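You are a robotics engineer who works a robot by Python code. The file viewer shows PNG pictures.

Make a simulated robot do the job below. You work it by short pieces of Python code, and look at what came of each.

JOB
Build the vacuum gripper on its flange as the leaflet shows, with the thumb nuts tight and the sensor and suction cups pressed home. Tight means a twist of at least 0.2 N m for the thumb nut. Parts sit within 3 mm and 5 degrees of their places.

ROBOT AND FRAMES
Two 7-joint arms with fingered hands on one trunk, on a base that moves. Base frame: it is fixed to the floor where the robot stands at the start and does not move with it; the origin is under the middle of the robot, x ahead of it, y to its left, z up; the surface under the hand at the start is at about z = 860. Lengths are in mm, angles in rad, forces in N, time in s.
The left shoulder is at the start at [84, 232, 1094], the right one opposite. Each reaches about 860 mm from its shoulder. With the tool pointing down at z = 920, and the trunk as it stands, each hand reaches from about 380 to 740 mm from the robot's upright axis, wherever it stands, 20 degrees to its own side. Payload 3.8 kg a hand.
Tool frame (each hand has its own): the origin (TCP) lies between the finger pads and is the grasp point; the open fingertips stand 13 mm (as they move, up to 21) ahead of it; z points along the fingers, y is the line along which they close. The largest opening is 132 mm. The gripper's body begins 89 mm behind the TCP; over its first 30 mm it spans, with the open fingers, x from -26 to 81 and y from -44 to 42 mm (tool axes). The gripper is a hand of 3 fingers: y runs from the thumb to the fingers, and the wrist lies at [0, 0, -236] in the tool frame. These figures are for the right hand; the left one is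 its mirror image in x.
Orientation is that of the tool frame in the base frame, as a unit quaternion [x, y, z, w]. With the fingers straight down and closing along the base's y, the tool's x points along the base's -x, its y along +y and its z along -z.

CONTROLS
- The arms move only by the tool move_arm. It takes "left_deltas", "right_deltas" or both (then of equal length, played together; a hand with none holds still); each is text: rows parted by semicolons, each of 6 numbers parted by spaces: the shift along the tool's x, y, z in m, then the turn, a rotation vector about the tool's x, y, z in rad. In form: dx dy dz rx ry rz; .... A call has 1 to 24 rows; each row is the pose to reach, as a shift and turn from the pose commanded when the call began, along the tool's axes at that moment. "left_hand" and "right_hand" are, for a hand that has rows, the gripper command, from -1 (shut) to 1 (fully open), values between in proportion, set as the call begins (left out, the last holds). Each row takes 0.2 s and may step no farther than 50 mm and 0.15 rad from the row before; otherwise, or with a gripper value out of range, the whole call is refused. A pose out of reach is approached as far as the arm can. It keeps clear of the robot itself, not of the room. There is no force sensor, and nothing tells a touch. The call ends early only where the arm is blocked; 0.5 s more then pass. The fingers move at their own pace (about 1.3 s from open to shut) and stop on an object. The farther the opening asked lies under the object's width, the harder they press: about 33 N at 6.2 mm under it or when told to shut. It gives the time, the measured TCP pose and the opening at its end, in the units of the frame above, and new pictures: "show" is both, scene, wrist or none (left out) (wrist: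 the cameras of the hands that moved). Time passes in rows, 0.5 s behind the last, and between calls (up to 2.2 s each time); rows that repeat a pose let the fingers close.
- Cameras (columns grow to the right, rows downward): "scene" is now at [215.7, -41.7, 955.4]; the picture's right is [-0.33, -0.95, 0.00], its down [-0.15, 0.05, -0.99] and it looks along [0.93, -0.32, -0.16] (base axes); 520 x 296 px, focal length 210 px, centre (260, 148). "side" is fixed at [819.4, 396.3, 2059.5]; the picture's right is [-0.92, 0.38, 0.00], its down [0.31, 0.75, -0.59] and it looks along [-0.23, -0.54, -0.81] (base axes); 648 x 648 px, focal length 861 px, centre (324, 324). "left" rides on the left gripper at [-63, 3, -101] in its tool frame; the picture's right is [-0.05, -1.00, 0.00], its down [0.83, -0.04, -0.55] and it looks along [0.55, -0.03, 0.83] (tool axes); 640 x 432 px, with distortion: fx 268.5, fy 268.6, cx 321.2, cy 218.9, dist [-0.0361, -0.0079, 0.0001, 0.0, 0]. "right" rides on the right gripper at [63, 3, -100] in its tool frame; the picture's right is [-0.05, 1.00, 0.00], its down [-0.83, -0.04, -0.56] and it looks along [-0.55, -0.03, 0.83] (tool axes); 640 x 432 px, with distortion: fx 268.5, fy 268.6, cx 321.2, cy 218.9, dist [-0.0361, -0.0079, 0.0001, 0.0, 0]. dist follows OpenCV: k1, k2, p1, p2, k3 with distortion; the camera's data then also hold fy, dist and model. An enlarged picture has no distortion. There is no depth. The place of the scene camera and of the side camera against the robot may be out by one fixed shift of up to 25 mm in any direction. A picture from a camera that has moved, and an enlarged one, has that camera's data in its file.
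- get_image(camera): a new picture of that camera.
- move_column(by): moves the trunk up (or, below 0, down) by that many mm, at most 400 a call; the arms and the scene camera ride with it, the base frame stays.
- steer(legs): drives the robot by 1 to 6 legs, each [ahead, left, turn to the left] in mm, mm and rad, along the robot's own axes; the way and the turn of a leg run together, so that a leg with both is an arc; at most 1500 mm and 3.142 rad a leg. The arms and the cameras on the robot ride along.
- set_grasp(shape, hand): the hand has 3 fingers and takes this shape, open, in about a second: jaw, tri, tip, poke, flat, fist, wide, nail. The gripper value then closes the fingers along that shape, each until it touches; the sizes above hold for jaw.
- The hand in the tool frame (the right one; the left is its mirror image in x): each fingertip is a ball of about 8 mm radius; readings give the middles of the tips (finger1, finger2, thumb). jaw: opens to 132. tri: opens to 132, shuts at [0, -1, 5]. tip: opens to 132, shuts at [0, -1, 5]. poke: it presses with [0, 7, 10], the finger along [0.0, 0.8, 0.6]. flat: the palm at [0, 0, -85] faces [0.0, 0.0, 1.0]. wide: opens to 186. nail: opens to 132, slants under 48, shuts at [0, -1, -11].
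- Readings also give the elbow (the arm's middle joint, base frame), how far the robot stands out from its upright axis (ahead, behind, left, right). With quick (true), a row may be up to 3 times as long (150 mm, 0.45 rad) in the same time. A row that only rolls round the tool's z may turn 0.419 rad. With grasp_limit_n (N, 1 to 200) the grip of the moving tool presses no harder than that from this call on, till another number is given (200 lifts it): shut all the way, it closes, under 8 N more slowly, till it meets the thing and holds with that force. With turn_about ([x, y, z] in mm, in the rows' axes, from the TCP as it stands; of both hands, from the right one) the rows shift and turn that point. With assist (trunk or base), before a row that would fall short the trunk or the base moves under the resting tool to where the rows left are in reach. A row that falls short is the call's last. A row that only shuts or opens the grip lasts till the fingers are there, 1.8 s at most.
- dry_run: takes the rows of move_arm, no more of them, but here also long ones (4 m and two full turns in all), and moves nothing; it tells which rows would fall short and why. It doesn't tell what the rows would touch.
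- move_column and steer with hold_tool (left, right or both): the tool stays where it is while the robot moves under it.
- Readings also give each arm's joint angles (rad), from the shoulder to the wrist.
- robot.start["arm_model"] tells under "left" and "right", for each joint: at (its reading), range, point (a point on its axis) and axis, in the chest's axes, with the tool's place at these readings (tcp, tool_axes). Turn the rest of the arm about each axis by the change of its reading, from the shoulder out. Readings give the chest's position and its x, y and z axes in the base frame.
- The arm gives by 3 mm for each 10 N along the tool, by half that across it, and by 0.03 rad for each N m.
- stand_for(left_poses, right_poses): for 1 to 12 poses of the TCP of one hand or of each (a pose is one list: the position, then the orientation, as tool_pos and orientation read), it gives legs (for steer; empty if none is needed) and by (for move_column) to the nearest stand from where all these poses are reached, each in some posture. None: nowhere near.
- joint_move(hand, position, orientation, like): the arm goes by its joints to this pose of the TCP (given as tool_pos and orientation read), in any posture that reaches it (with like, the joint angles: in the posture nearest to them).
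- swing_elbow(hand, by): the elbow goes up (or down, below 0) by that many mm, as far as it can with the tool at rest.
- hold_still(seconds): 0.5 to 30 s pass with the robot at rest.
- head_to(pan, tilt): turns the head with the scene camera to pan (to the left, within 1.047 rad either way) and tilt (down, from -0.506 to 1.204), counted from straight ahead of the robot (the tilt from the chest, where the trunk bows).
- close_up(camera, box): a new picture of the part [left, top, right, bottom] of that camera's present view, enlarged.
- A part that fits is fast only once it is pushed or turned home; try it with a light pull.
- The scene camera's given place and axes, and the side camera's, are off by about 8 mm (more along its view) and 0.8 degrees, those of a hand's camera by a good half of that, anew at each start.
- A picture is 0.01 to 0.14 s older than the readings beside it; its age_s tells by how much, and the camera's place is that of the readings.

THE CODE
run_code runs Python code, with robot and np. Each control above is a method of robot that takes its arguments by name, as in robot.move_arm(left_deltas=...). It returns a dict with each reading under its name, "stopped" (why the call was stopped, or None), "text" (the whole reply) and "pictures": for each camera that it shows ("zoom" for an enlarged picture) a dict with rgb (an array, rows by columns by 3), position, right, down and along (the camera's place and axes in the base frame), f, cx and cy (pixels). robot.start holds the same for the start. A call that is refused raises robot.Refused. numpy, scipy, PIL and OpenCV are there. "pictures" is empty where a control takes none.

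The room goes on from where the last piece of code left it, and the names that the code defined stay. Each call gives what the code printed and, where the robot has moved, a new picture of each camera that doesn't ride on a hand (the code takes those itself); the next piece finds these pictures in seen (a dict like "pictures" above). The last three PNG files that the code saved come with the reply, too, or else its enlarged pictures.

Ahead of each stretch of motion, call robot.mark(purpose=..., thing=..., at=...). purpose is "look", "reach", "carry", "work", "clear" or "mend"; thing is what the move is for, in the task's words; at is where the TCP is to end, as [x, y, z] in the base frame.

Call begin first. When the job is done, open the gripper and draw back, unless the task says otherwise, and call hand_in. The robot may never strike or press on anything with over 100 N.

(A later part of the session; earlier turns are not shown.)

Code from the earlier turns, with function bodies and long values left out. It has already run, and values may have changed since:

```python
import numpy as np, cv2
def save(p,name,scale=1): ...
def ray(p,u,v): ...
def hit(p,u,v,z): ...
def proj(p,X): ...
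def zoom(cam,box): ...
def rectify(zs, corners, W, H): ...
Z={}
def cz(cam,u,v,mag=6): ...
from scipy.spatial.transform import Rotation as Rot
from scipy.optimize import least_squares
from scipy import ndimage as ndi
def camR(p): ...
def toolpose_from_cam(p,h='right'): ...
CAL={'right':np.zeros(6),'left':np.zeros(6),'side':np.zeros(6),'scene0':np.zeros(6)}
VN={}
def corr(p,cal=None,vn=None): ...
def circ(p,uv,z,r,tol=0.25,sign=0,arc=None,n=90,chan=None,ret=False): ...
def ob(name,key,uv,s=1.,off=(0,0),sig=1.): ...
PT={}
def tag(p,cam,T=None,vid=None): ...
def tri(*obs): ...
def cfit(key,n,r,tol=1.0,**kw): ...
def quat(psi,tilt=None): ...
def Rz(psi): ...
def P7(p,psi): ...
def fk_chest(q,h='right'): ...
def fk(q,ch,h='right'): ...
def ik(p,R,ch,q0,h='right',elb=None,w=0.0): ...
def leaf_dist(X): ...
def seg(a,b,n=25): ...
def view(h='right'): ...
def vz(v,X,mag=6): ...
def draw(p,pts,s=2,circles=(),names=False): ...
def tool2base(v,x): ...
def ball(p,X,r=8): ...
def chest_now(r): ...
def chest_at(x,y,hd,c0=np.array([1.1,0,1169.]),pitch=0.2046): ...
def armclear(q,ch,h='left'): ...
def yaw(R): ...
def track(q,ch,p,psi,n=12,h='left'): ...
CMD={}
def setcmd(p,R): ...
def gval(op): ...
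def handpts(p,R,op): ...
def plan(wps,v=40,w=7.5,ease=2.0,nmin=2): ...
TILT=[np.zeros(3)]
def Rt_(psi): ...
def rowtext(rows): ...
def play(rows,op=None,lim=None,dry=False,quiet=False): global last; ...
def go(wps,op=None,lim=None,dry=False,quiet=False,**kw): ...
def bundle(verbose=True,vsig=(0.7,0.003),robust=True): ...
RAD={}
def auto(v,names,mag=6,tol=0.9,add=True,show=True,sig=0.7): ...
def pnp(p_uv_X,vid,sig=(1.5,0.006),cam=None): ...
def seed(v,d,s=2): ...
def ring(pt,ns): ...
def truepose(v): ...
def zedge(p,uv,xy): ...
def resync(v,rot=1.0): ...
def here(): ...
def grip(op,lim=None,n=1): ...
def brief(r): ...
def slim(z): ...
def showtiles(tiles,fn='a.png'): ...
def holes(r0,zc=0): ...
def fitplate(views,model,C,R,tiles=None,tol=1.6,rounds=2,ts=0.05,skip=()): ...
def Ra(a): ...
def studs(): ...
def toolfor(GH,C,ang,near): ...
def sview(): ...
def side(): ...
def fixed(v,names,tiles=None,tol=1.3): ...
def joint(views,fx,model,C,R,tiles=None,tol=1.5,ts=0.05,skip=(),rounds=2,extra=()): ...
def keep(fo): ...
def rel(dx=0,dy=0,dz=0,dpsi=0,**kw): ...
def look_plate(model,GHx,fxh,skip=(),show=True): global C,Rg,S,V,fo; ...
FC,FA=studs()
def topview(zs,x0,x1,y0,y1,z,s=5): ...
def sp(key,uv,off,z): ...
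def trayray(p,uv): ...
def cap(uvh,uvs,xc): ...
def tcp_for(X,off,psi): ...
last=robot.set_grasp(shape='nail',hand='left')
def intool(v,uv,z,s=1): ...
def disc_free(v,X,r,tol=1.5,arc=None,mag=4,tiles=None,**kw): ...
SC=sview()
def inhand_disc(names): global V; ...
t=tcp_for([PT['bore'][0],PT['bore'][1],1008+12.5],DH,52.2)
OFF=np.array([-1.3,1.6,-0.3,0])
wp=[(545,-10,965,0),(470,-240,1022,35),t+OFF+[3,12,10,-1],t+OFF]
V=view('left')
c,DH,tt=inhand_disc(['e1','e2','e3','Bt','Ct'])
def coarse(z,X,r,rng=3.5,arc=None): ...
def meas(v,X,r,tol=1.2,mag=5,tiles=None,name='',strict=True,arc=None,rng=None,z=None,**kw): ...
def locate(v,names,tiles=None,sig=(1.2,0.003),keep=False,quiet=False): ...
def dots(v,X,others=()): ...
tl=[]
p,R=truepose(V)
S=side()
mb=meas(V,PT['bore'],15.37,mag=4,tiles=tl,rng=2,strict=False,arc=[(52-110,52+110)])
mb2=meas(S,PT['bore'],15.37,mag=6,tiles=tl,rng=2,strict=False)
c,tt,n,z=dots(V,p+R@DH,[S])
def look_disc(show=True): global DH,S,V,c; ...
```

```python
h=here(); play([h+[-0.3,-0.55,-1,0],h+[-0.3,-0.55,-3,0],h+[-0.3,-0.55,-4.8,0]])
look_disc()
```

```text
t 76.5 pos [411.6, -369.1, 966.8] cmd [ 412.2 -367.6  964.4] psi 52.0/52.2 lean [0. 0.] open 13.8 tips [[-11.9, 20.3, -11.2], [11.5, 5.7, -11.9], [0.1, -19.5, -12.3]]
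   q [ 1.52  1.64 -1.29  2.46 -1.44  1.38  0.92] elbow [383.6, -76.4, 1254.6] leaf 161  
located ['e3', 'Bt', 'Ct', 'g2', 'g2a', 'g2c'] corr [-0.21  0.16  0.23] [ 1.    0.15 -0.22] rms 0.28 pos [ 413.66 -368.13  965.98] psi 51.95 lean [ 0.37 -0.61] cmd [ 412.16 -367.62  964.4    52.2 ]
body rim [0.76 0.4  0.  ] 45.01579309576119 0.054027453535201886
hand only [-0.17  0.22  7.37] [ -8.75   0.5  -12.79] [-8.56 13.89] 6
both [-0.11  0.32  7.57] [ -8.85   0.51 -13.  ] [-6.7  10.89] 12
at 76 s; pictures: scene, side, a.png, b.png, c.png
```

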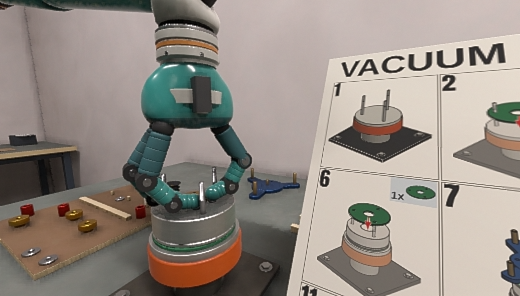

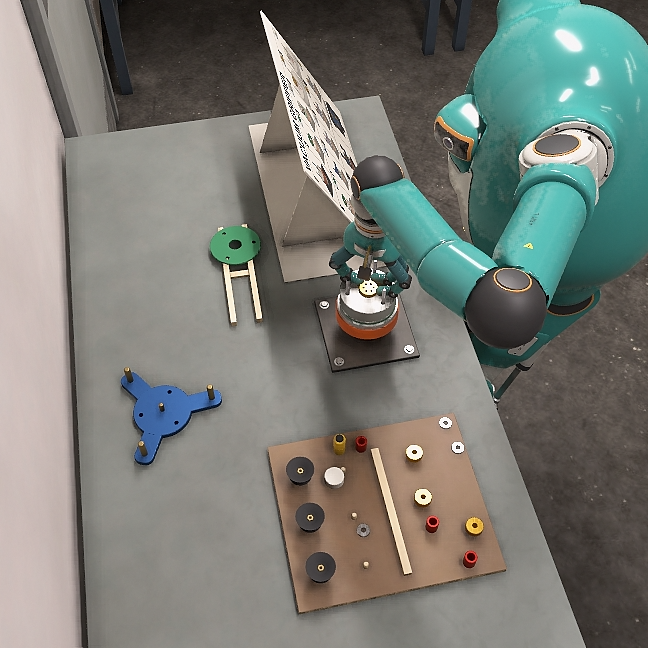

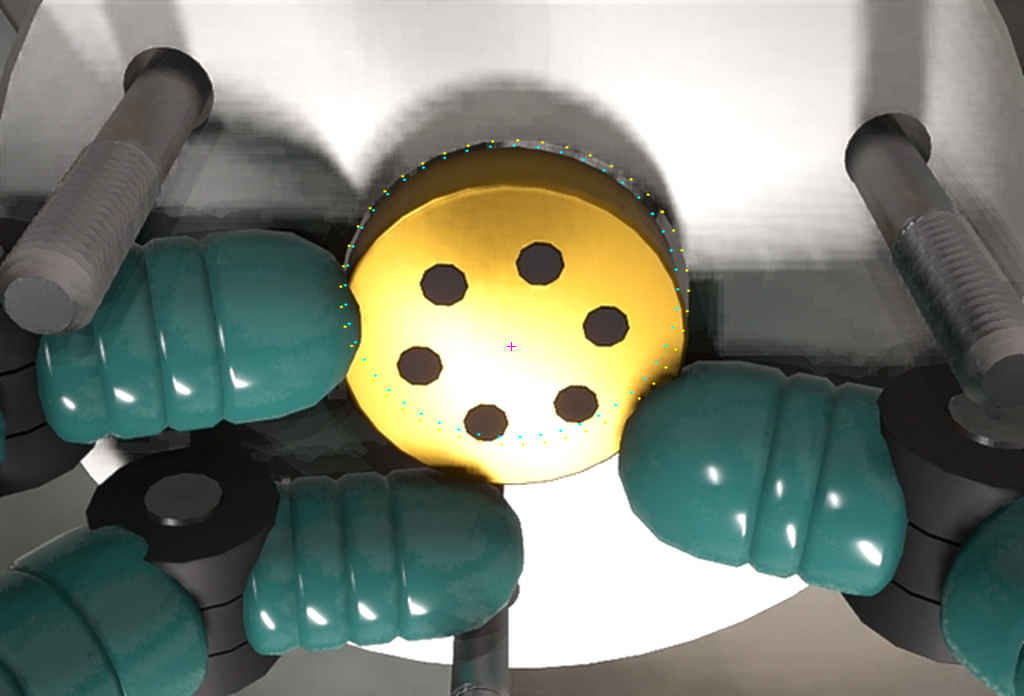

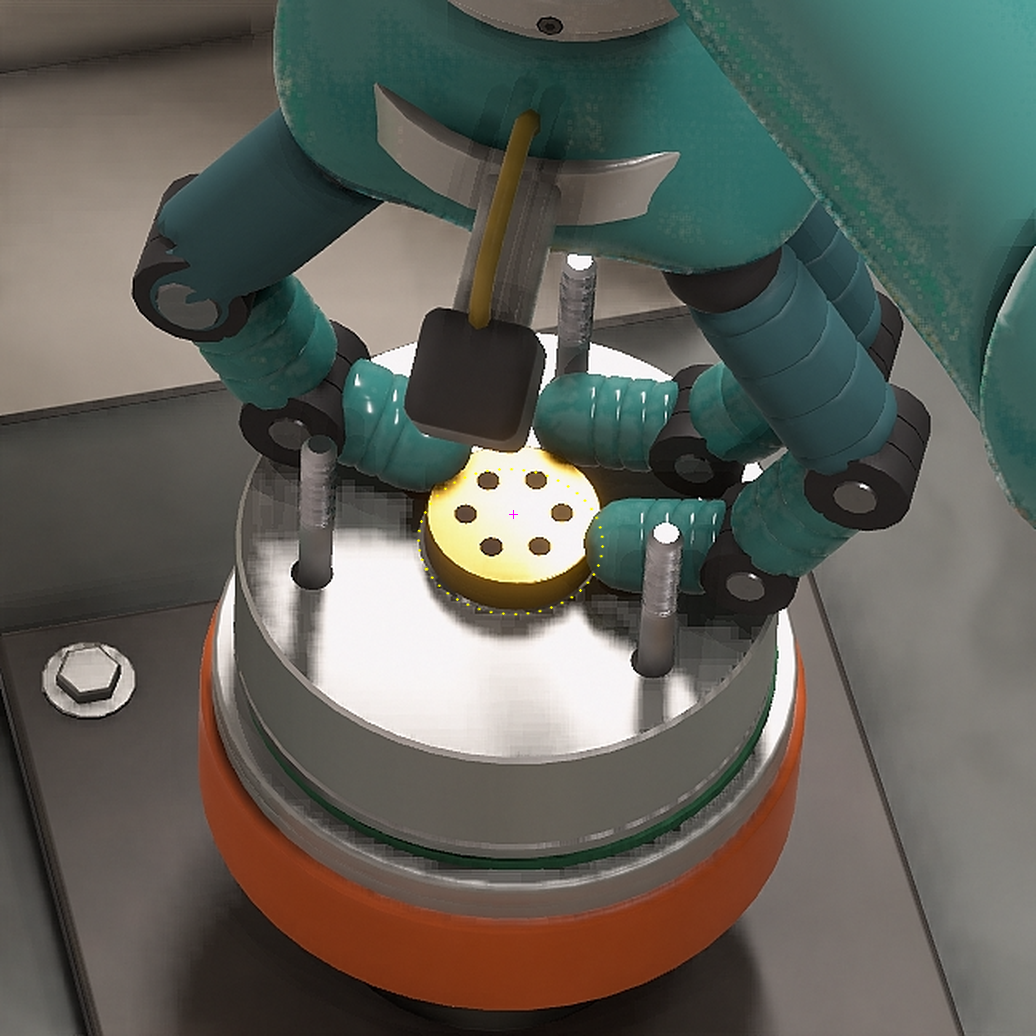

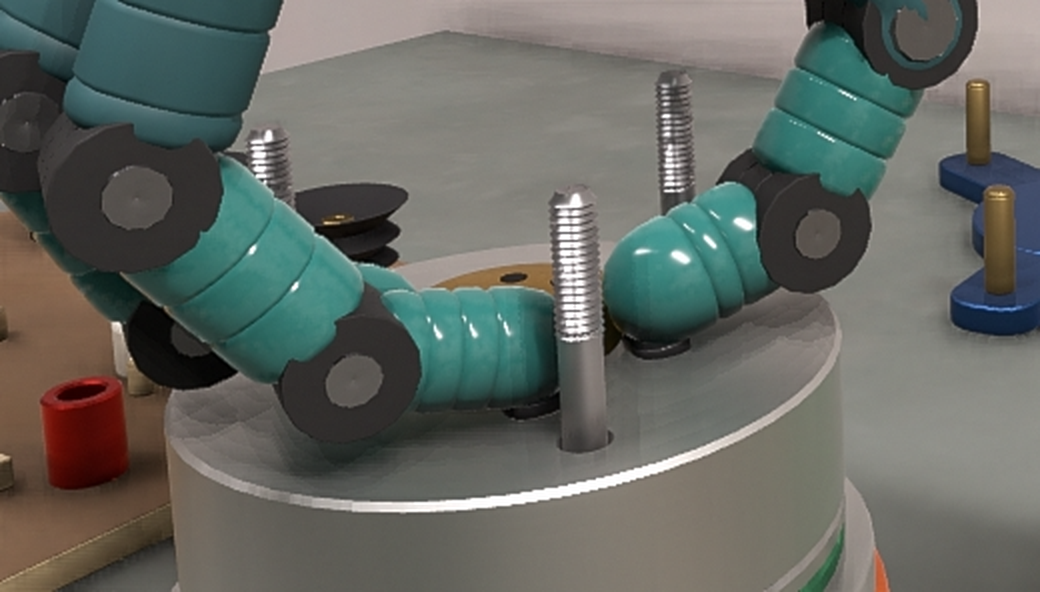

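```python
robot.mark(purpose='clear',thing='brass disc',at=[413,-367,1015])
grip(33)
V=view('left'); S=side(); save(vz(V,PT['bore'],3),'a.png',1.6); save(vz(S,PT['bore'],6),'b.png',1.4)
```

```text
t 78.0 pos [411.7, -369.4, 966.9] cmd [ 412.2 -367.6  964.4] psi 52.0/52.2 lean [-3.  1.] open 38.6 tips [[-12.4, 28.5, -10.2], [12.6, 23.9, -10.6], [0.7, -28.0, -11.7]]
   q [ 1.52  1.64 -1.29  2.46 -1.44  1.38  0.92] elbow [383.6, -76.4, 1254.6] leaf 160
at 78 s; pictures: scene, side, a.png, b.png
```

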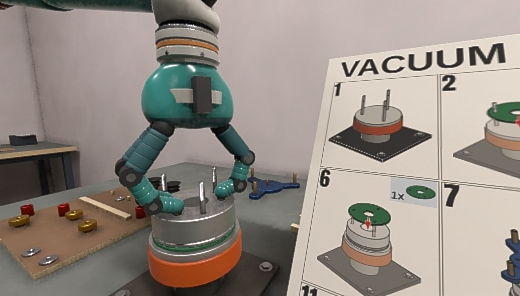

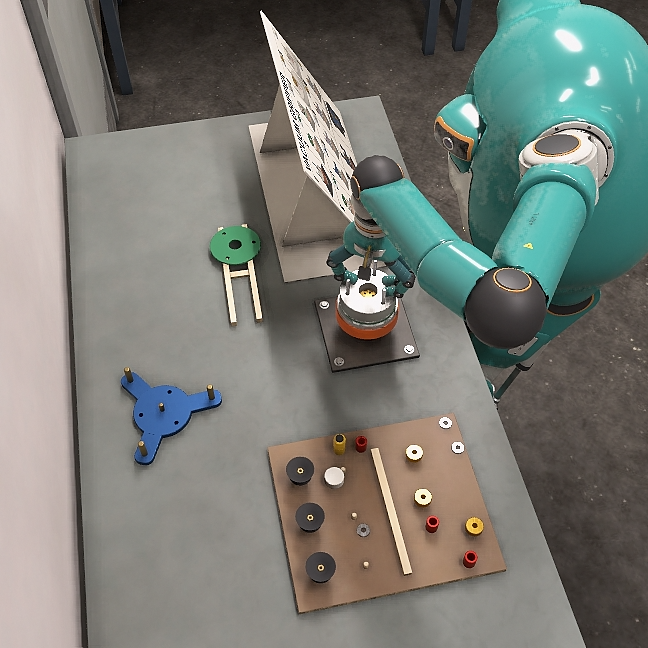

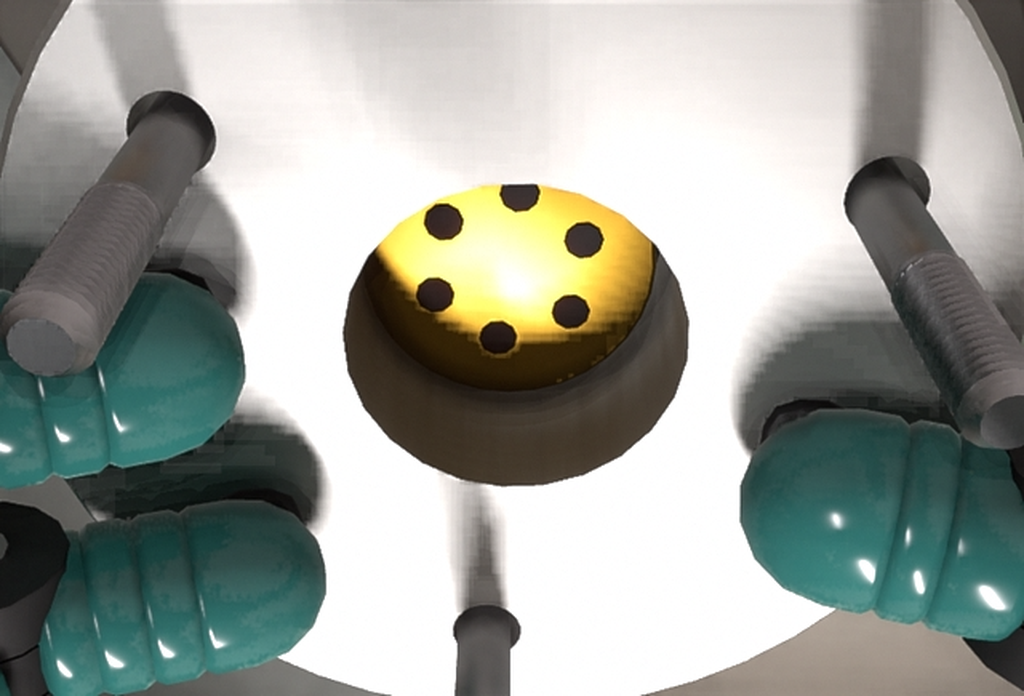

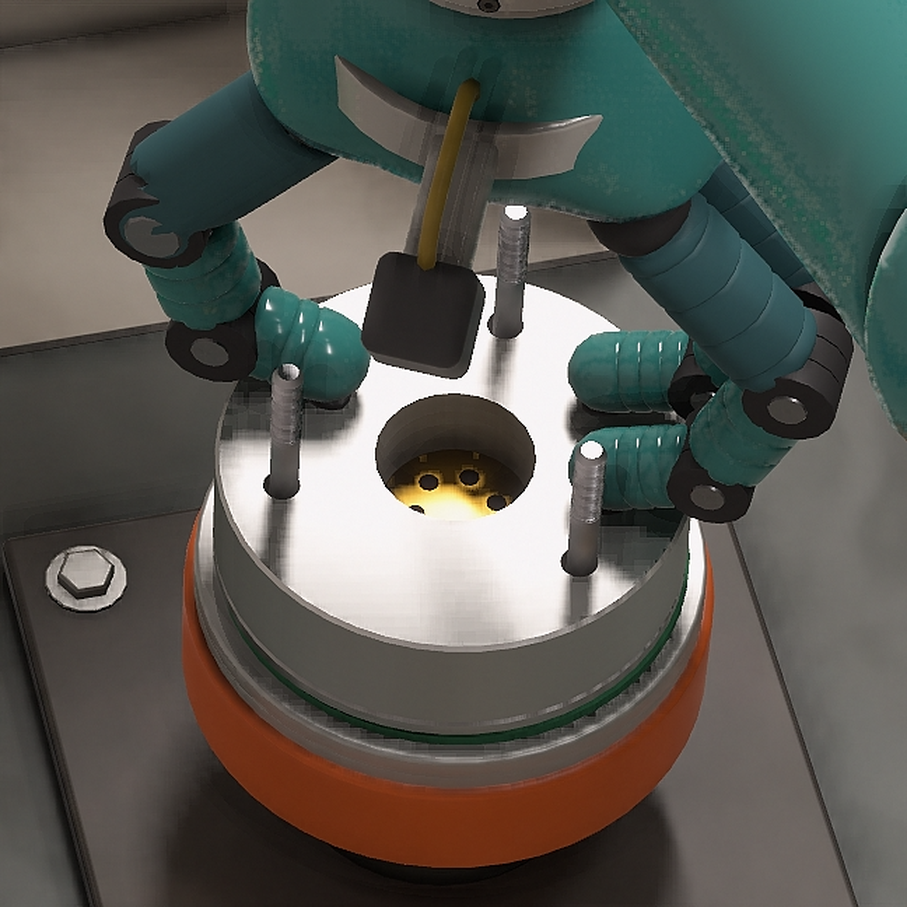

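```python
locate(V,['e3','Bt','Ct','g2','g2a','g2c']); 
c,tt,n,z=dots(V,PT['bore']-[0,0,15.5]); print('disc in bore',c-PT['bore'],tt*1000,n)
mb=meas(V,PT['bore'],15.37,mag=4,rng=1.5); mb2=meas(S,PT['bore'],15.37,mag=6,rng=1.5); print(mb['C'],mb2['C']); PT['bore']=(mb['C']+mb2['C'])/2
f_=PT['fil']; t=tcp_for([f_[0],f_[1],900],[-4,0,0],10)
robot.mark(purpose='reach',thing='white filter',at=[t[0],t[1],869.5])
h=here()
wp=[h+[0,0,30,0],h+[6,10,52,0],(500,-230,1010,30),t+[-4,-6,40,1],t]
go(wp,op=37,lim=200)
V=view('left'); save(draw(V,['fil','peg2','w3','sen','cup1','sl1']),'a.png')
```

```text
located ['e3', 'Bt', 'Ct', 'g2', 'g2a', 'g2c'] corr [-0.32  0.24  0.17] [ 1.07 -0.16 -0.11] rms 0.30 pos [ 413.65 -368.31  965.93] psi 51.93 lean [ 0.   -0.33] cmd [ 412.16 -367.62  964.4    52.2 ]
disc in bore [ -0.72   0.21 -16.36] [ 4.28 -3.81] 6
[ 418.83 -361.18  971.4 ] [ 418.75 -361.16  971.4 ]
t 80.8 pos [575.2, -123.7, 901.2] cmd [ 575.  -120.8  900. ] psi 10.1/10.0 lean [ 0. -4.] open 36.0 tips [[-12.6, 27.0, -11.1], [12.1, 25.5, -11.3], [0.3, -27.9, -12.2]]
   q [ 1.29  1.9  -1.51  1.71 -1.29  1.12 -0.94] elbow [319.5, -26.1, 1261.1] leaf 350
at 81 s; pictures: scene, side, a.png
```

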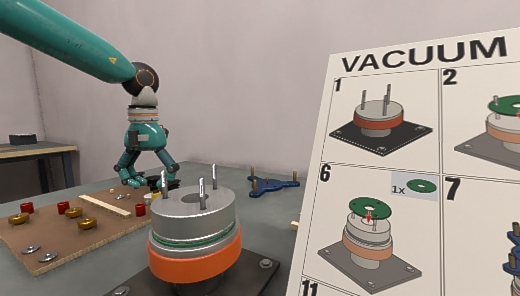

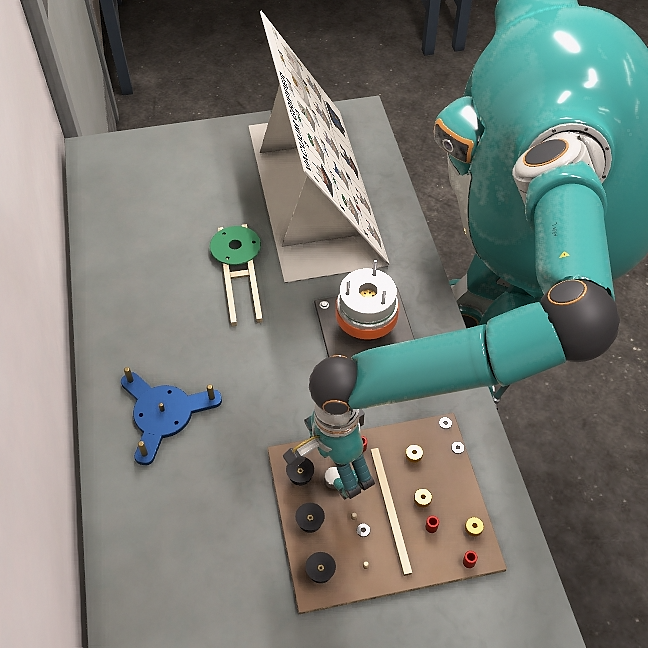

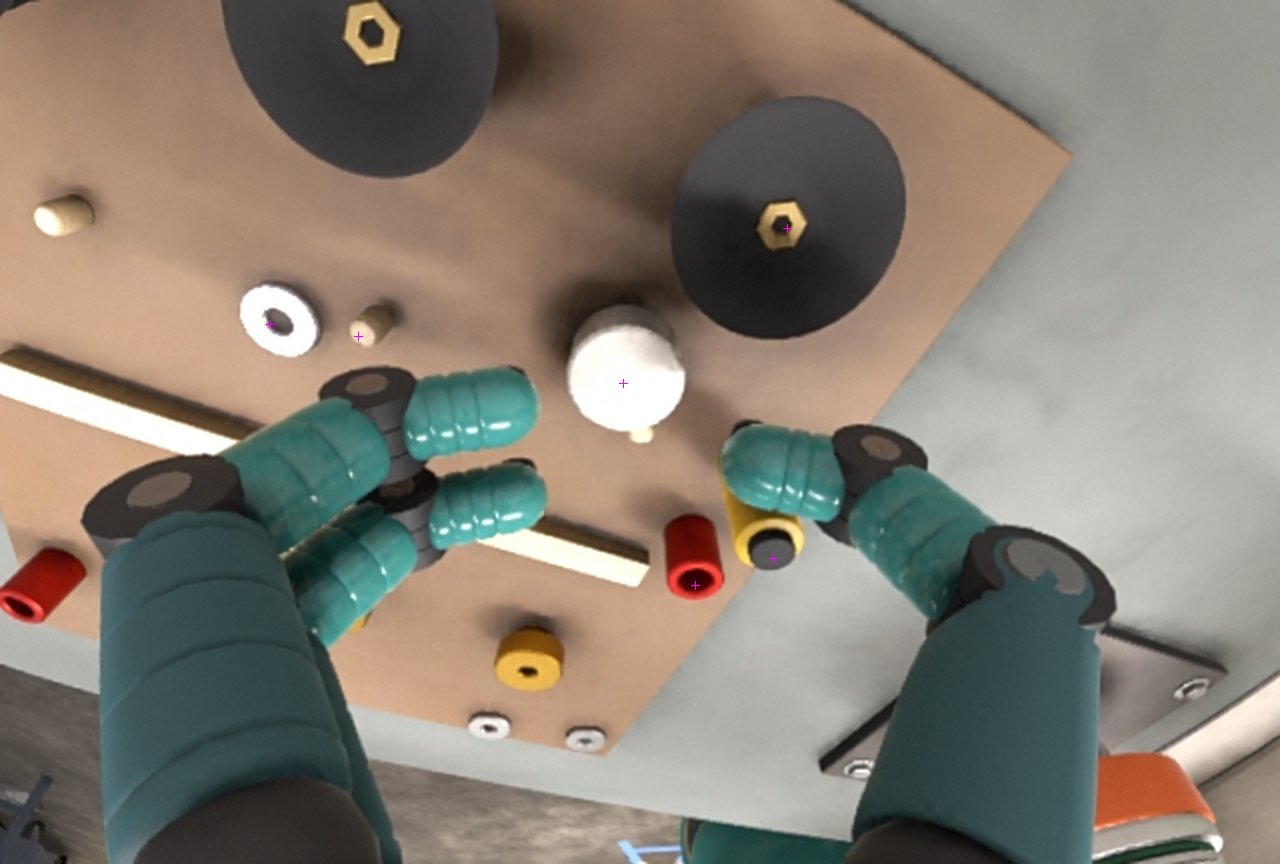

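```python
from scipy.spatial import ConvexHull
def sil_edges(z,C,Rr,prof,w_mm,n=140):
    """edge points near the outline of a convex turned part; prof: (r,z) rings about C"""
    q=corr(z); a=np.linspace(0,2*np.pi,180,endpoint=False)
    L=np.vstack([np.c_[r*np.cos(a),r*np.sin(a),np.full(len(a),h)] for r,h in prof]); idx=np.repeat(np.arange(len(prof)),len(a))
    uv=proj(q,C+L@Rr.T); hv=ConvexHull(uv).vertices; P=uv[hv]; Q=np.roll(P,-1,0); seglen=np.linalg.norm(Q-P,axis=1); cs=np.r_[0,np.cumsum(seglen)]
    s=(np.arange(n)+.5)/n*cs[-1]; k=np.searchsorted(cs,s)-1; f=((s-cs[k])/seglen[k])[:,None]
    pts=P[k]*(1-f)+Q[k]*f; t=(Q[k]-P[k])/seglen[k][:,None]; nr=np.c_[t[:,1],-t[:,0]]; nr*=np.sign(((pts-pts.mean(0))*nr).sum(1))[:,None]
    Lp=L[hv[k]]*(1-f)+L[np.roll(hv,-1)[k]]*f
    pxmm=q['f']/((C-q['position'])@q['along']); w=w_mm*pxmm; d=np.linspace(-w,w,max(15,int(4*w)))
    im=ndi.gaussian_filter(z['rgb'].astype(np.float32),(0.7,0.7,0)); G=pts[:,None]+d[None,:,None]*nr[:,None]-0.5
    val=np.stack([ndi.map_coordinates(im[...,c],[G[...,1],G[...,0]],order=1,mode='nearest') for c in range(3)],-1)
    g=np.linalg.norm(np.gradient(ndi.gaussian_filter1d(val,1.2,axis=1,mode='nearest'),d[1]-d[0],axis=1),axis=2); j=g.argmax(1)
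    teal=((val[...,1]-val[...,0])>22)&((val[...,2]-val[...,0])>15)
    ok=(j>0)&(j<len(d)-1)&(g.max(1)>2.5)&(teal.mean(1)<0.1)&(pts>2).all(1)&(pts[:,0]<im.shape[1]-2)&(pts[:,1]<im.shape[0]-2)
    return dict(z=z,q=q,L=Lp[ok],e=(pts+d[j][:,None]*nr)[ok],n=nr[ok],px=pxmm,all=pts)
def silfit(zs,C,prof,tilt=(0,0),ts=0.003,ws=(2.0,1.0,0.5,0.35),dr=False,zprior=None,fn=None,s=1.3):
    C=np.array(C,float); tilt=np.array(tilt,float); prof=np.array(prof,float); t0=tilt.copy()
    for w in ws:
        Rr=Rot.from_rotvec([*tilt,0]).as_matrix(); E=[sil_edges(z,C,Rr,prof,w) for z in zs]
        def f(x):
            Rx=Rot.from_rotvec([x[3],x[4],0]).as_matrix(); r=[]
            for e in E:
                L=e['L'].copy(); L[:,:2]*=(1+x[5]/np.maximum(np.linalg.norm(L[:,:2],axis=1),1))[:,None]; L[:,2]*=1+x[6]
                r.append(((proj(e['q'],x[:3]+L@Rx.T)-e['e'])*e['n']).sum(1)/e['px']/0.08)
            return np.concatenate(r)
        x=np.r_[C,tilt,0,0]; wt=1
        for it in range(4):
            sol=least_squares(lambda x:np.r_[f(x)*wt,(x[3:5]-t0)/ts*3,x[5]/(1 if dr else 1e-3),x[6]/(0.2 if dr else 1e-4),(x[:3]-C)/5,0 if zprior is None else 3*(x[2]-zprior[0])/zprior[1]],x,x_scale=[1,1,1,.01,.01,1,.05]); x=sol.x
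            wt=1/np.sqrt(1+(f(x)/max(1,w*2))**2)
        C=x[:3]; tilt=x[3:5]; prof[:,0]+=x[5]; prof[:,1]*=1+x[6]
    r=f(x)*0.08; print('outline',C,'tilt',tilt*1000,'med res %.2f'%np.median(np.abs(r)),[len(e['e']) for e in E],prof.round(2).tolist() if dr else '')
    if fn:
        ims=[]
        for z in zs:
            e=sil_edges(z,C,Rot.from_rotvec([*tilt,0]).as_matrix(),prof,0.3); c0=e['all'].mean(0); hw=int(np.abs(e['all']-c0).max()*1.5); k=300/hw
            im=cv2.resize(cv2.getRectSubPix(z['rgb'],(2*hw,2*hw),(float(c0[0]-.5),float(c0[1]-.5))),(600,600),interpolation=cv2.INTER_CUBIC)
            for u in (e['all'][::2]-c0)*k+299.5: cv2.circle(im,(int(u[0]*16),int(u[1]*16)),18,(255,0,255),-1,cv2.LINE_AA,4)
            ims.append(im)
        save(np.hstack(ims),fn)
    return C,tilt,prof
RAD['cup1']=RAD['cup2']=RAD['cup3']=20.9
locate(V,['w3','sl1','sl2','n1','w1','w2','cup1'],keep=True); bundle(False); FC,FA=studs(); print(FC,CAL['left'][:3],PT['fil'])
PF=[(13.4,0),(14.4,-0.45),(14.85,-1.4),(14.85,-14.6),(14.4,-15.3),(13.4,-15.7)]
Cf,_,PF=silfit([vz(V,PT['fil'],5),Z['s_t1'],Z['c_t1']],PT['fil'],PF,dr=True,fn='a.png')
```

```text
located ['w3', 'sl1', 'n1', 'w1', 'w2', 'cup1'] corr [0.59 0.66 1.93] [1.43 0.94 2.48] rms 0.85 pos [ 577.57 -123.27  900.21] psi 10.13 lean [-2.73 -4.85] cmd [ 575.04 -120.77  900.     10.  ]
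[ 418.15 -362.12 1004.55] [-3.17 -1.36 -2.59] [ 578.88 -120.38  885.51]
outline [ 578.97 -120.44  885.77] tilt [-0.56  0.21] med res 0.09 [140, 140, 139] [[13.37, 0.0], [14.37, -0.42], [14.82, -1.3], [14.82, -13.58], [14.37, -14.23], [13.37, -14.6]]
at 81 s; pictures: a.png
```

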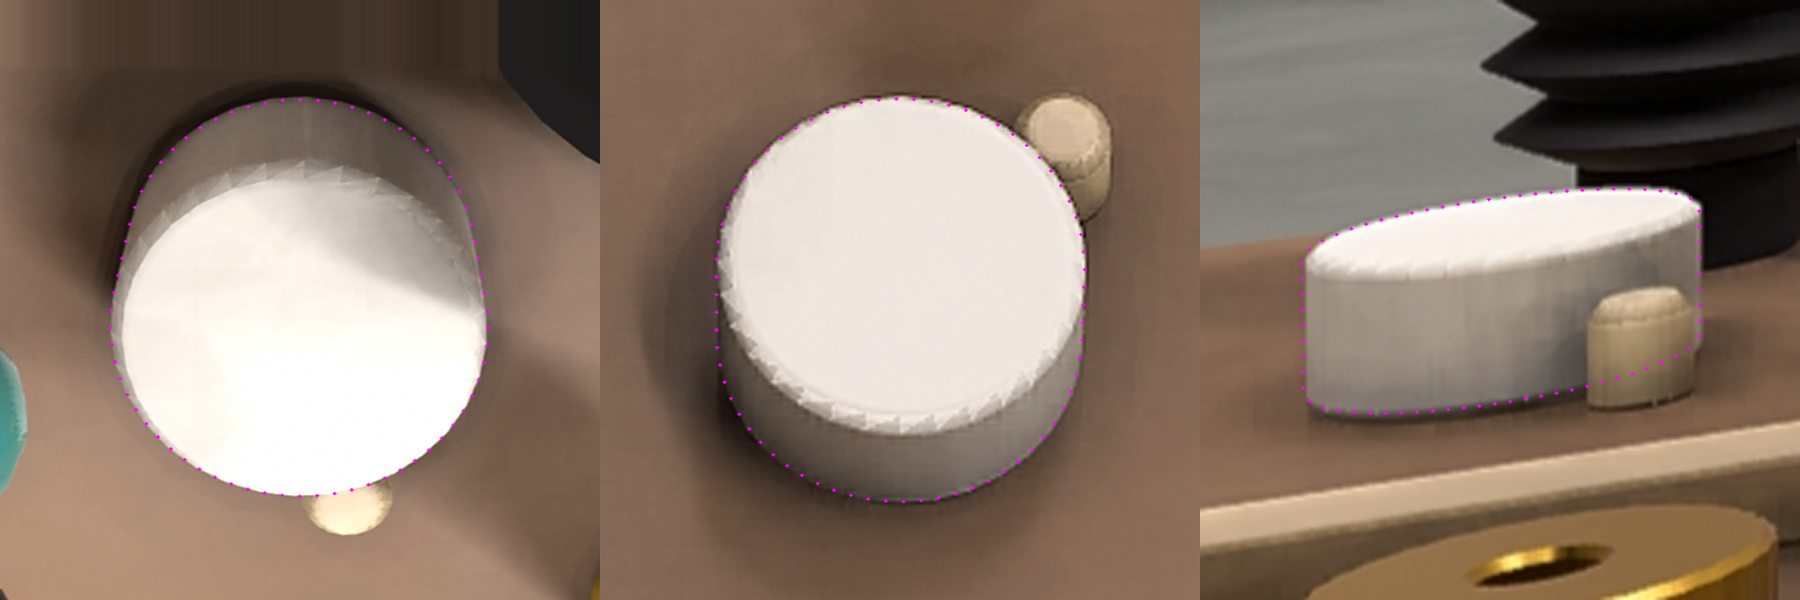

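```python
t=tcp_for([Cf[0],Cf[1],869.0],[-4,-0.5,0],10); d=t[:3]-truepose(V)[0]; print(d)
h=here(); go([h+[d[0],d[1],-12,0],h+[d[0],d[1],d[2],0]],v=8)
V=view('left'); locate(V,['w3','sl1','n1','w1','cup1']); p,R=truepose(V); print('filter in tool',R.T@(Cf-p))
save(vz(V,Cf,2.5),'a.png',1.2)
```

```text
[ -2.25   2.8  -30.81]
t 82.3 pos [571.6, -118.8, 871.6] cmd [ 572.8 -118.   869.2] psi 10.1/10.0 lean [ 0. -4.] open 36.0 tips [[-12.6, 27.0, -11.1], [12.1, 25.5, -11.3], [0.3, -27.9, -12.2]]
   q [ 1.23  1.87 -1.54  1.71 -1.3   1.03 -0.94] elbow [328.0, -33.3, 1255.9] leaf 350  
located ['w3', 'sl1', 'n1', 'w1', 'cup1'] corr [-0.06  0.81 -0.59] [ 0.55  0.25 -0.77] rms 0.23 pos [ 573.15 -118.87  870.01] psi 10.08 lean [-1.07 -3.83] cmd [ 572.79 -117.97  869.19   10.  ]
filter in tool [ -5.43  -2.62 -15.76]
at 82 s; pictures: scene, side, a.png
```

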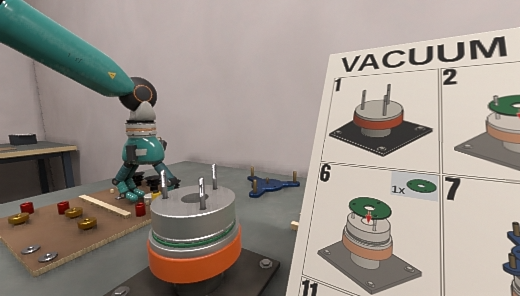

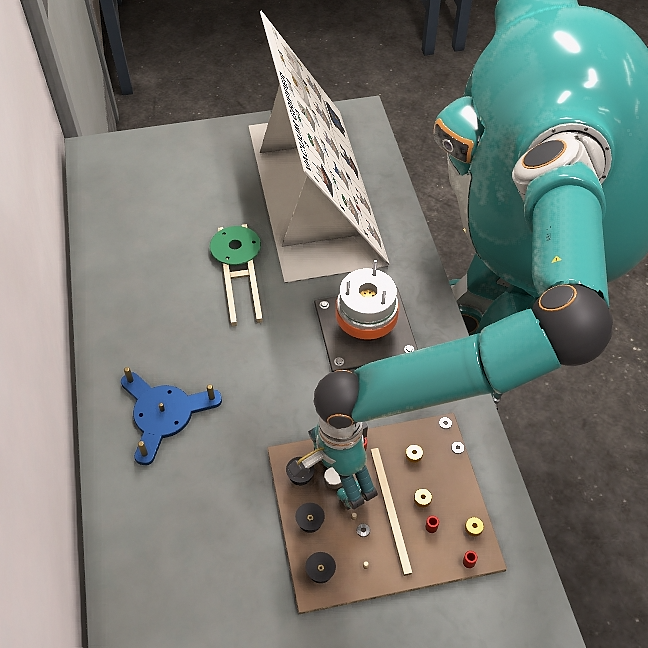

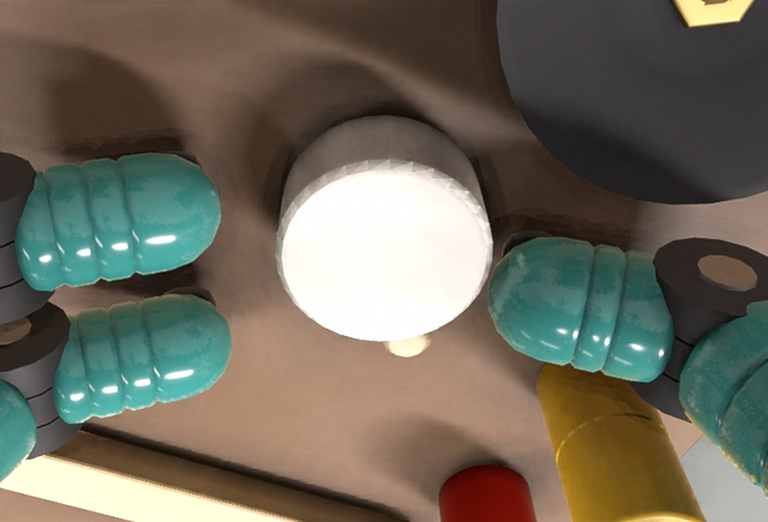

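```python
d=Rz(10)@np.array([-1.0,-2.2,0.9]); h=here()+np.r_[d,0]
play([h]*5,op=22.5,lim=8)
V=view('left'); locate(V,['w3','sl1','n1','w1','cup1']); p,R=truepose(V)
C,tt,_=silfit([vz(V,Cf,4)],Cf,PF,zprior=(Cf[2],0.1),ws=(3,1.5,0.7,0.4)); print('filter in tool',R.T@(C-p)); FH=R.T@(C-p)
save(vz(V,Cf,2.5),'a.png',1.2)
robot.mark(purpose='carry',thing='white filter',at=[419,-362,968])
h=here(); play([h+[0,0,3,0],h+[0,0,8,0],h+[0,0,14,0]])
V=view('left'); locate(V,['w3','sl1','n1','w1','cup1']); p,R=truepose(V); S=side()
C,tt,_=silfit([vz(V,p+R@FH,4),vz(S,p+R@FH,6)],p+R@FH,PF,ts=0.05,fn='b.png'); FH=R.T@(C-p); print('filter in tool',FH)
```

```text
t 83.8 pos [572.5, -121.6, 870.5] cmd [ 574.2 -120.   868.3] psi 10.1/10.0 lean [ 0. -4.] open 21.3 tips [[-11.5, 20.2, -10.9], [11.4, 15.8, -13.2], [0.4, -21.6, -13.0]]
   q [ 1.23  1.87 -1.54  1.7  -1.31  1.03 -0.93] elbow [327.8, -28.0, 1251.8] leaf 350  
located ['w3', 'sl1', 'n1', 'w1', 'cup1'] corr [ 0.57  0.02 -0.15] [-0.51  0.49  1.57] rms 0.23 pos [ 574.97 -121.35  868.92] psi 10.10 lean [-1.12 -3.97] cmd [ 574.15 -119.97  868.29   10.  ]
outline [ 579.09 -119.76  885.82] tilt [-0.47  0.34] med res 0.08 [102] 
filter in tool [ -4.3    0.78 -16.91]
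t 84.9 pos [573.7, -120.1, 882.4] cmd [ 574.2 -120.   882.3] psi 10.2/10.0 lean [ 0. -4.] open 21.3 tips [[-12.4, 18.6, -9.8], [11.5, 17.0, -10.4], [0.7, -22.1, -12.6]]
   q [ 1.24  1.89 -1.52  1.71 -1.3   1.06 -0.93] elbow [324.0, -26.7, 1257.9] leaf 350  
located ['w3', 'sl1', 'n1', 'w1', 'cup1'] corr [-0.46 -0.81 -1.71] [-0.68  0.1  -0.71] rms 0.25 pos [ 574.36 -120.78  881.38] psi 10.14 lean [-0.97 -4.33] cmd [ 574.15 -119.97  882.29   10.  ]
outline [ 578.71 -119.51  897.58] tilt [-62.8   13.56] med res 0.05 [112, 66] 
filter in tool [ -4.48   0.41 -16.21]
at 85 s; pictures: scene, side, a.png, b.png
```

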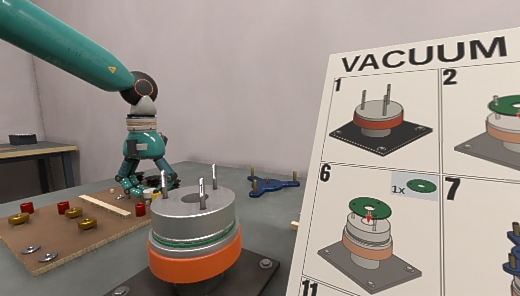

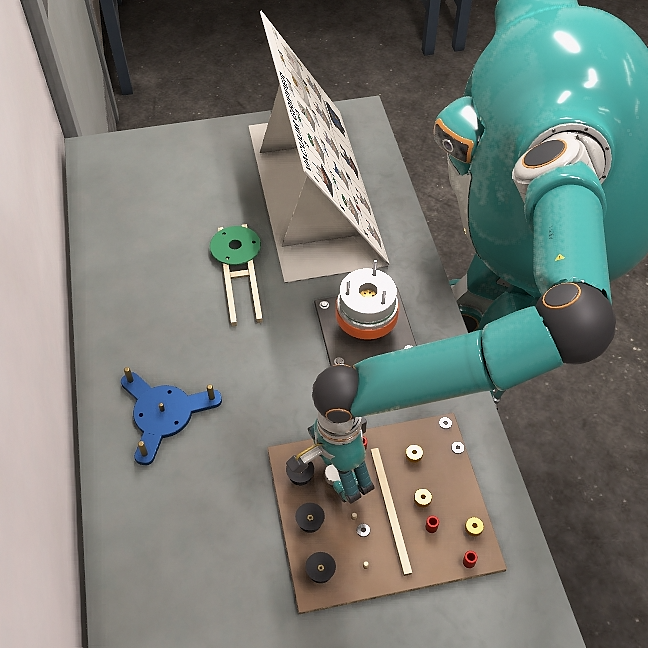

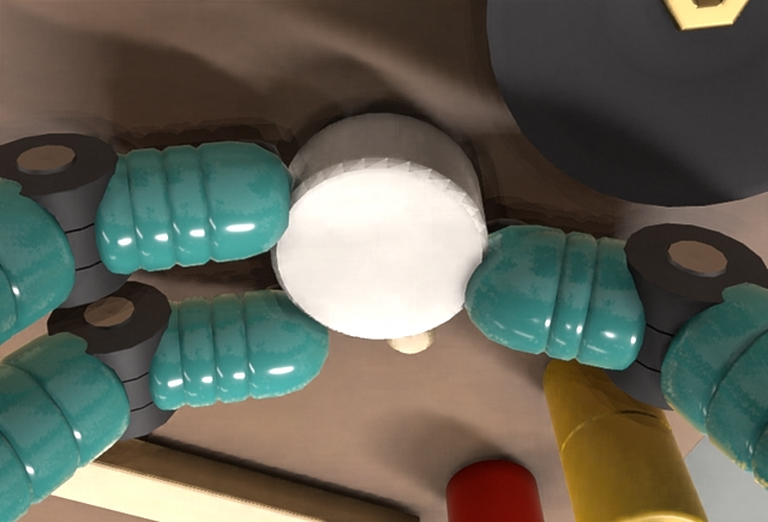

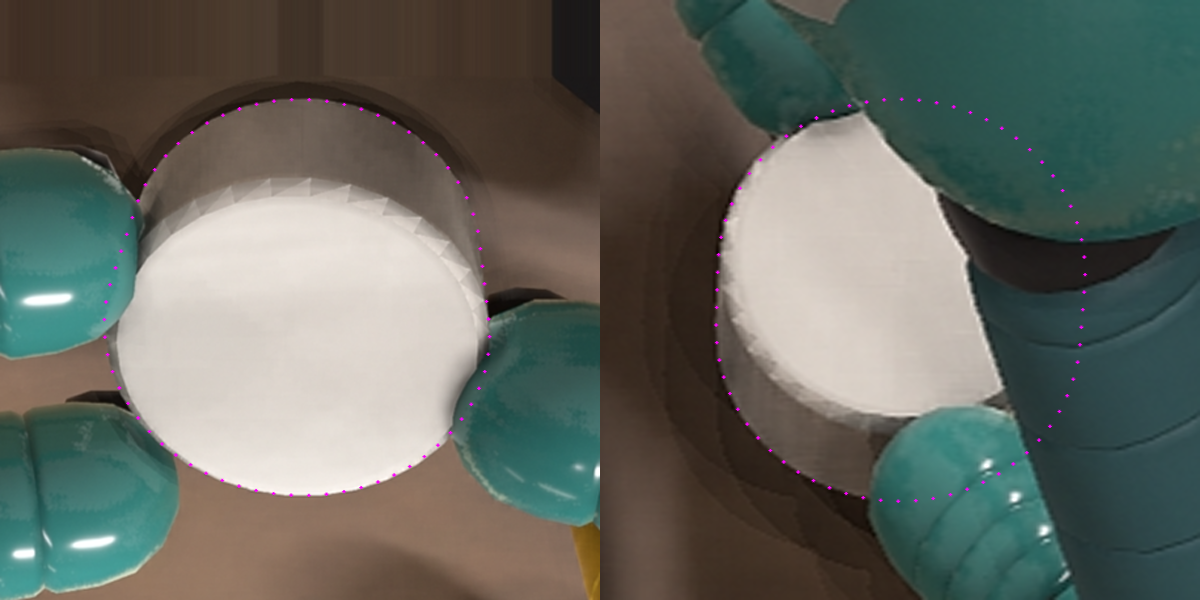

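```python
def Rt_(psi,tl=None): return Rot.from_rotvec(TILT[0] if tl is None else tl).as_matrix()@Rz(psi)
def rowtext(rows,tls=None):
    out=[]
    for i,x in enumerate(rows):
        d=CMD['R'].T@(x[:3]-CMD['p'])/1000; rv=Rot.from_matrix(CMD['R'].T@Rt_(x[3],None if tls is None else tls[i])).as_rotvec()
        out.append(' '.join('%.5f'%a for a in np.r_[d,rv]))
    return '; '.join(out)
def handpts(p,R,op):
    P=[]; w=max(op/2+18,72)
    for z in np.linspace(-70,13,5):
        for x in (-22,22): P+=[[x,w,z],[x,-w,z]]
    for z in np.linspace(-240,-85,6):
        for a in np.linspace(0,2*np.pi,10,endpoint=False): P.append([36*np.cos(a),45*np.sin(a),z])
    for x in(-85,-55,50):
        for y in(-18,22):
            for z in(-150,-95): P.append([x,y,z])
    return p+np.array(P)@R.T
def play(rows,op=None,lim=None,dry=False,quiet=False,tilt=None,tf=1.0):
    global last
    rows=np.atleast_2d(rows); o=CMD['open'] if op is None else op
    t1=TILT[0] if tilt is None else np.r_[tilt[0],tilt[1],0]
    tls=[TILT[0]+(t1-TILT[0])*min(1,(i+1)/len(rows)/tf) for i in range(len(rows))]
    cl=min(leaf_dist(handpts(x[:3],Rz(x[3]),max(o,last['left_opening']))).min() for x in rows)
    if dry:
        print(len(rows),'rows; hand to leaflet %.0f'%cl,robot.dry_run(left_deltas=rowtext(rows[:24],tls))['text'].split('\n')[0]); return
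    assert cl>10,('leaflet',cl)
    for i in range(0,len(rows),24):
        part=rows[i:i+24]; kw={}
        if op is not None: kw['left_hand']=gval(op); CMD['open']=op
        if lim is not None: kw['grasp_limit_n']=lim
        r=robot.move_arm(left_deltas=rowtext(part,tls[i:i+24]),**kw); last=r
        TILT[0]=tls[i:i+24][-1]; setcmd(part[-1,:3],Rt_(part[-1,3])); CMD['psi']=part[-1,3]
        if not quiet or r['stopped']: ex=brief(r)
        if r['stopped']: raise RuntimeError('stopped: '+str(r['stopped']))
    return r
def go(wps,op=None,lim=None,dry=False,quiet=False,tilt=None,tf=0.8,**kw):
    if np.ndim(wps)==1: wps=[wps]
    return play(plan(wps,**kw),op,lim,dry,quiet,tilt,tf)
def tcp_for(X,off,psi,tl=(0,0)): return np.r_[np.array(X)-Rt_(psi,np.r_[tl[0],tl[1],0])@np.array(off,float),psi]
mb2=meas(S,PT['bore'],15.37,mag=6,rng=1.5,strict=False); print(mb2['C'],mb2['ok'])
PT['bore']=np.array([418.9,-361.45,971.3])
tl_=np.array([0.045,0.035])
t=tcp_for([PT['bore'][0],PT['bore'][1],1026],FH,60,tl_); print(t)
OFF=np.array([-1.3,0.7,-1.0,0])
h=here(); wp=[h+[-3,-5,45,2],(490,-240,1018,40),t+OFF+[3,12,10,-1],t+OFF]
go(wp,v=38,tilt=tl_)
def look_fil():
    global V,S,SC,FH,tt
    V=view('left'); S=side(); locate(V,['e3','Bt','Ct','g2','g2a','g2c']); p,R=truepose(V); X=p+R@FH
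    C,tt,_=silfit([vz(V,X,4),vz(S,X,6)],X,PF,ts=0.05,fn='b.png'); FH=R.T@(C-p)
    B=C+Rot.from_rotvec([*tt,0]).as_matrix()@[0,0,-15]; print('in tool',FH,'bottom off',B-PT['bore'],'top off',C-PT['bore'])
    SC=sview(); save(vz(SC,X-[0,0,12],4),'c.png',1.8); save(draw(vz(V,X,3),[],1.4,[(PT['bore'],15.37)]),'a.png'); return B-PT['bore']
d=look_fil()
mb=meas(V,PT['bore'],15.37,mag=4,rng=1.5,strict=False,arc=[(60-100,60+100)]); mb2=meas(S,PT['bore'],15.37,mag=6,rng=1.5,strict=False); print(mb['C'],mb['r'],mb2['C'],mb2['r'])
```

```text
[ 418.92 -361.49  971.4 ] True
[ 416.45 -364.8  1009.7    60.  ]
t 87.8 pos [414.6, -367.0, 1009.7] cmd [ 415.1 -364.1 1008.7] psi 60.0/60.0 lean [-36.  46.] open 21.3 tips [[-12.4, 18.6, -9.8], [11.5, 17.0, -10.4], [0.7, -22.1, -12.6]]
   q [ 1.64  1.65 -1.23  2.4  -1.26  1.52  1.01] elbow [385.1, -80.2, 1268.2] leaf 177  
located ['e3', 'Bt', 'Ct', 'g2', 'g2c'] corr [-0.04  0.01 -0.1 ] [-1.33 -0.21 -0.64] rms 0.47 pos [ 415.7  -364.14 1008.84] psi 59.87 lean [-33.64  44.27] cmd [ 415.15 -364.1  1008.7    60.  ]
outline [ 418.32 -360.8  1025.29] tilt [14.29  9.5 ] med res 0.06 [111, 111] 
in tool [ -4.56   0.25 -16.36] bottom off [-0.72  0.87 39.  ] top off [-0.58  0.65 53.99]
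[ 419.03 -361.52  971.3 ] 15.330759309942758 [ 418.88 -361.55  971.3 ] 15.341261467307147
at 88 s; pictures: scene, side, b.png, c.png, a.png
```

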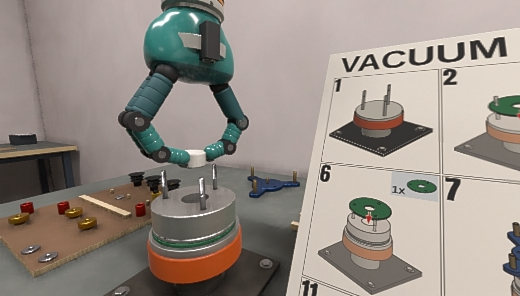

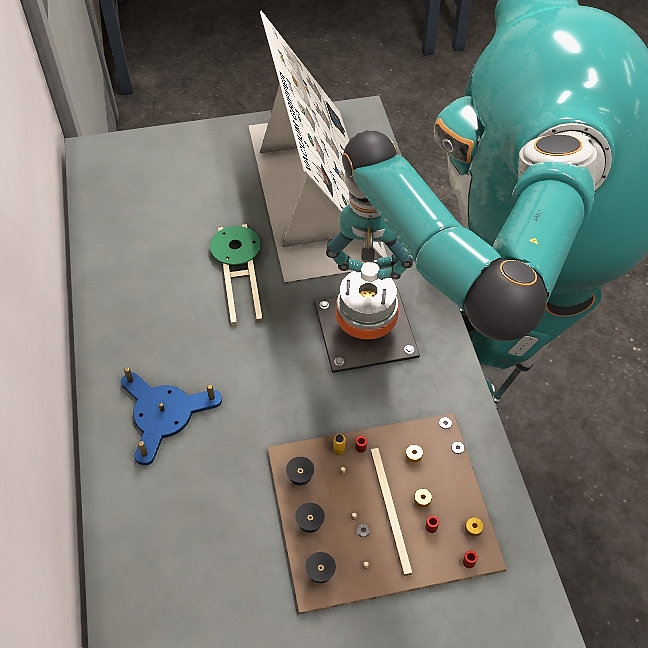

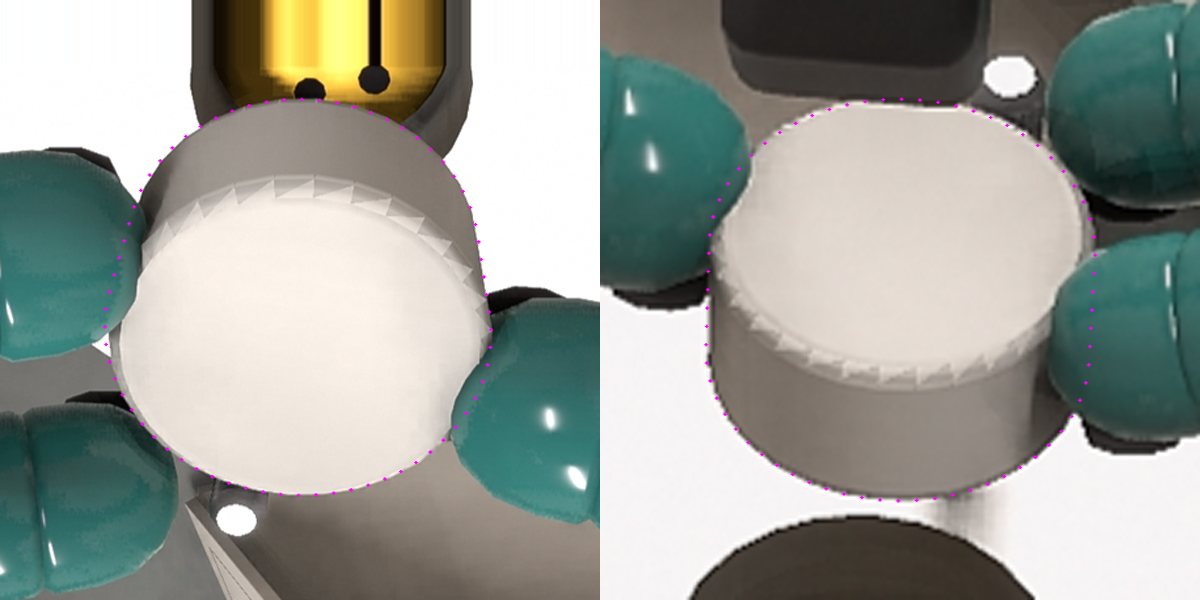

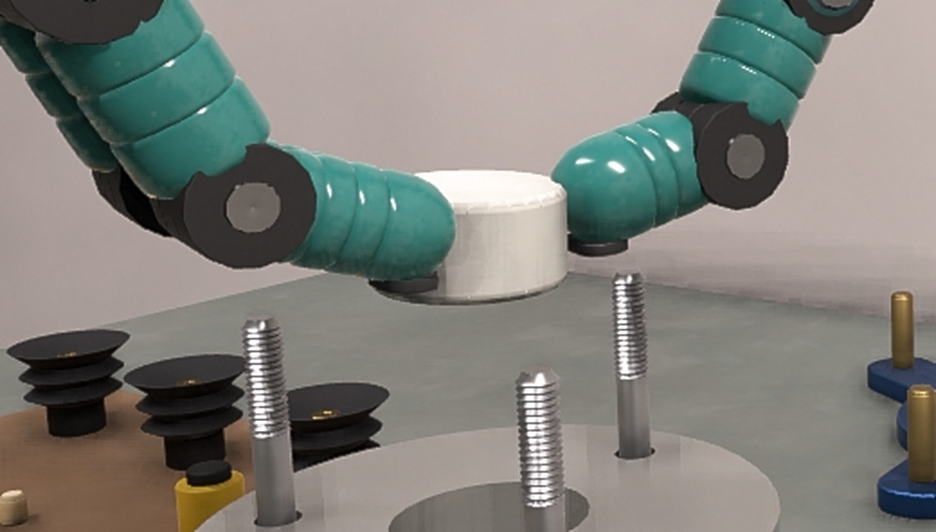

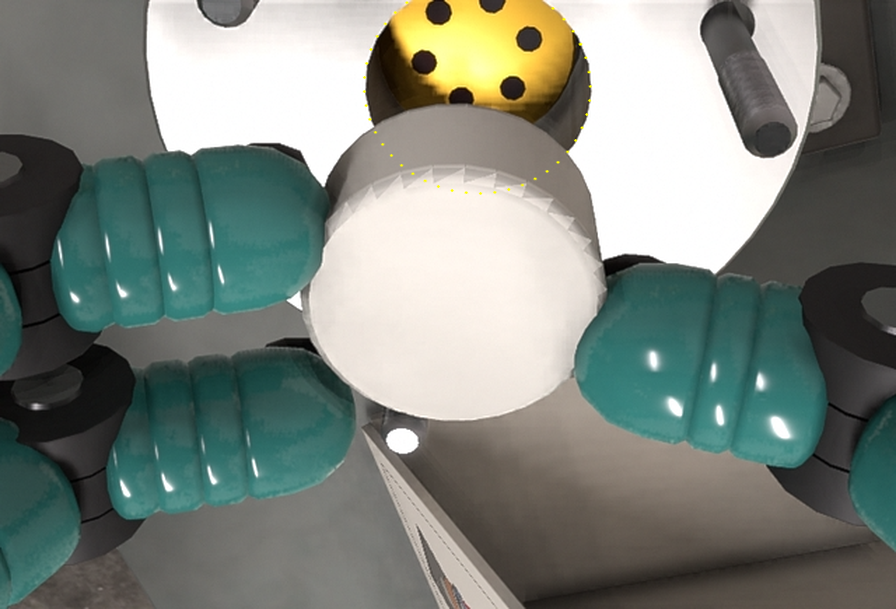

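```python
PT['bore']=np.array([418.95,-361.53,971.3])
rel(0.7,-0.95,-37,0,v=9,tilt=(0.034,0.027))
d=look_fil()
```

```text
t 89.5 pos [416.4, -366.0, 973.1] cmd [ 415.8 -365.1  971.7] psi 59.9/60.0 lean [-33.  37.] open 21.3 tips [[-12.4, 18.6, -9.8], [11.5, 17.0, -10.4], [0.7, -22.1, -12.6]]
   q [ 1.55  1.63 -1.27  2.42 -1.38  1.44  1.03] elbow [393.5, -80.9, 1255.8] leaf 156  
located ['e3', 'Bt', 'Ct', 'g2', 'g2c'] corr [ 0.31 -0.36  0.19] [-0.51 -1.08  1.14] rms 0.16 pos [ 417.65 -365.06  971.61] psi 59.87 lean [-31.77  35.28] cmd [ 415.85 -365.05  971.7    60.  ]
outline [ 421.04 -359.5   990.67] tilt [27.35 18.35] med res 0.13 [108, 96] 
in tool [ -6.79   0.72 -18.95] bottom off [1.81 2.44 4.37] top off [ 2.09  2.03 19.37]
at 90 s; pictures: scene, side, b.png, c.png, a.png
```

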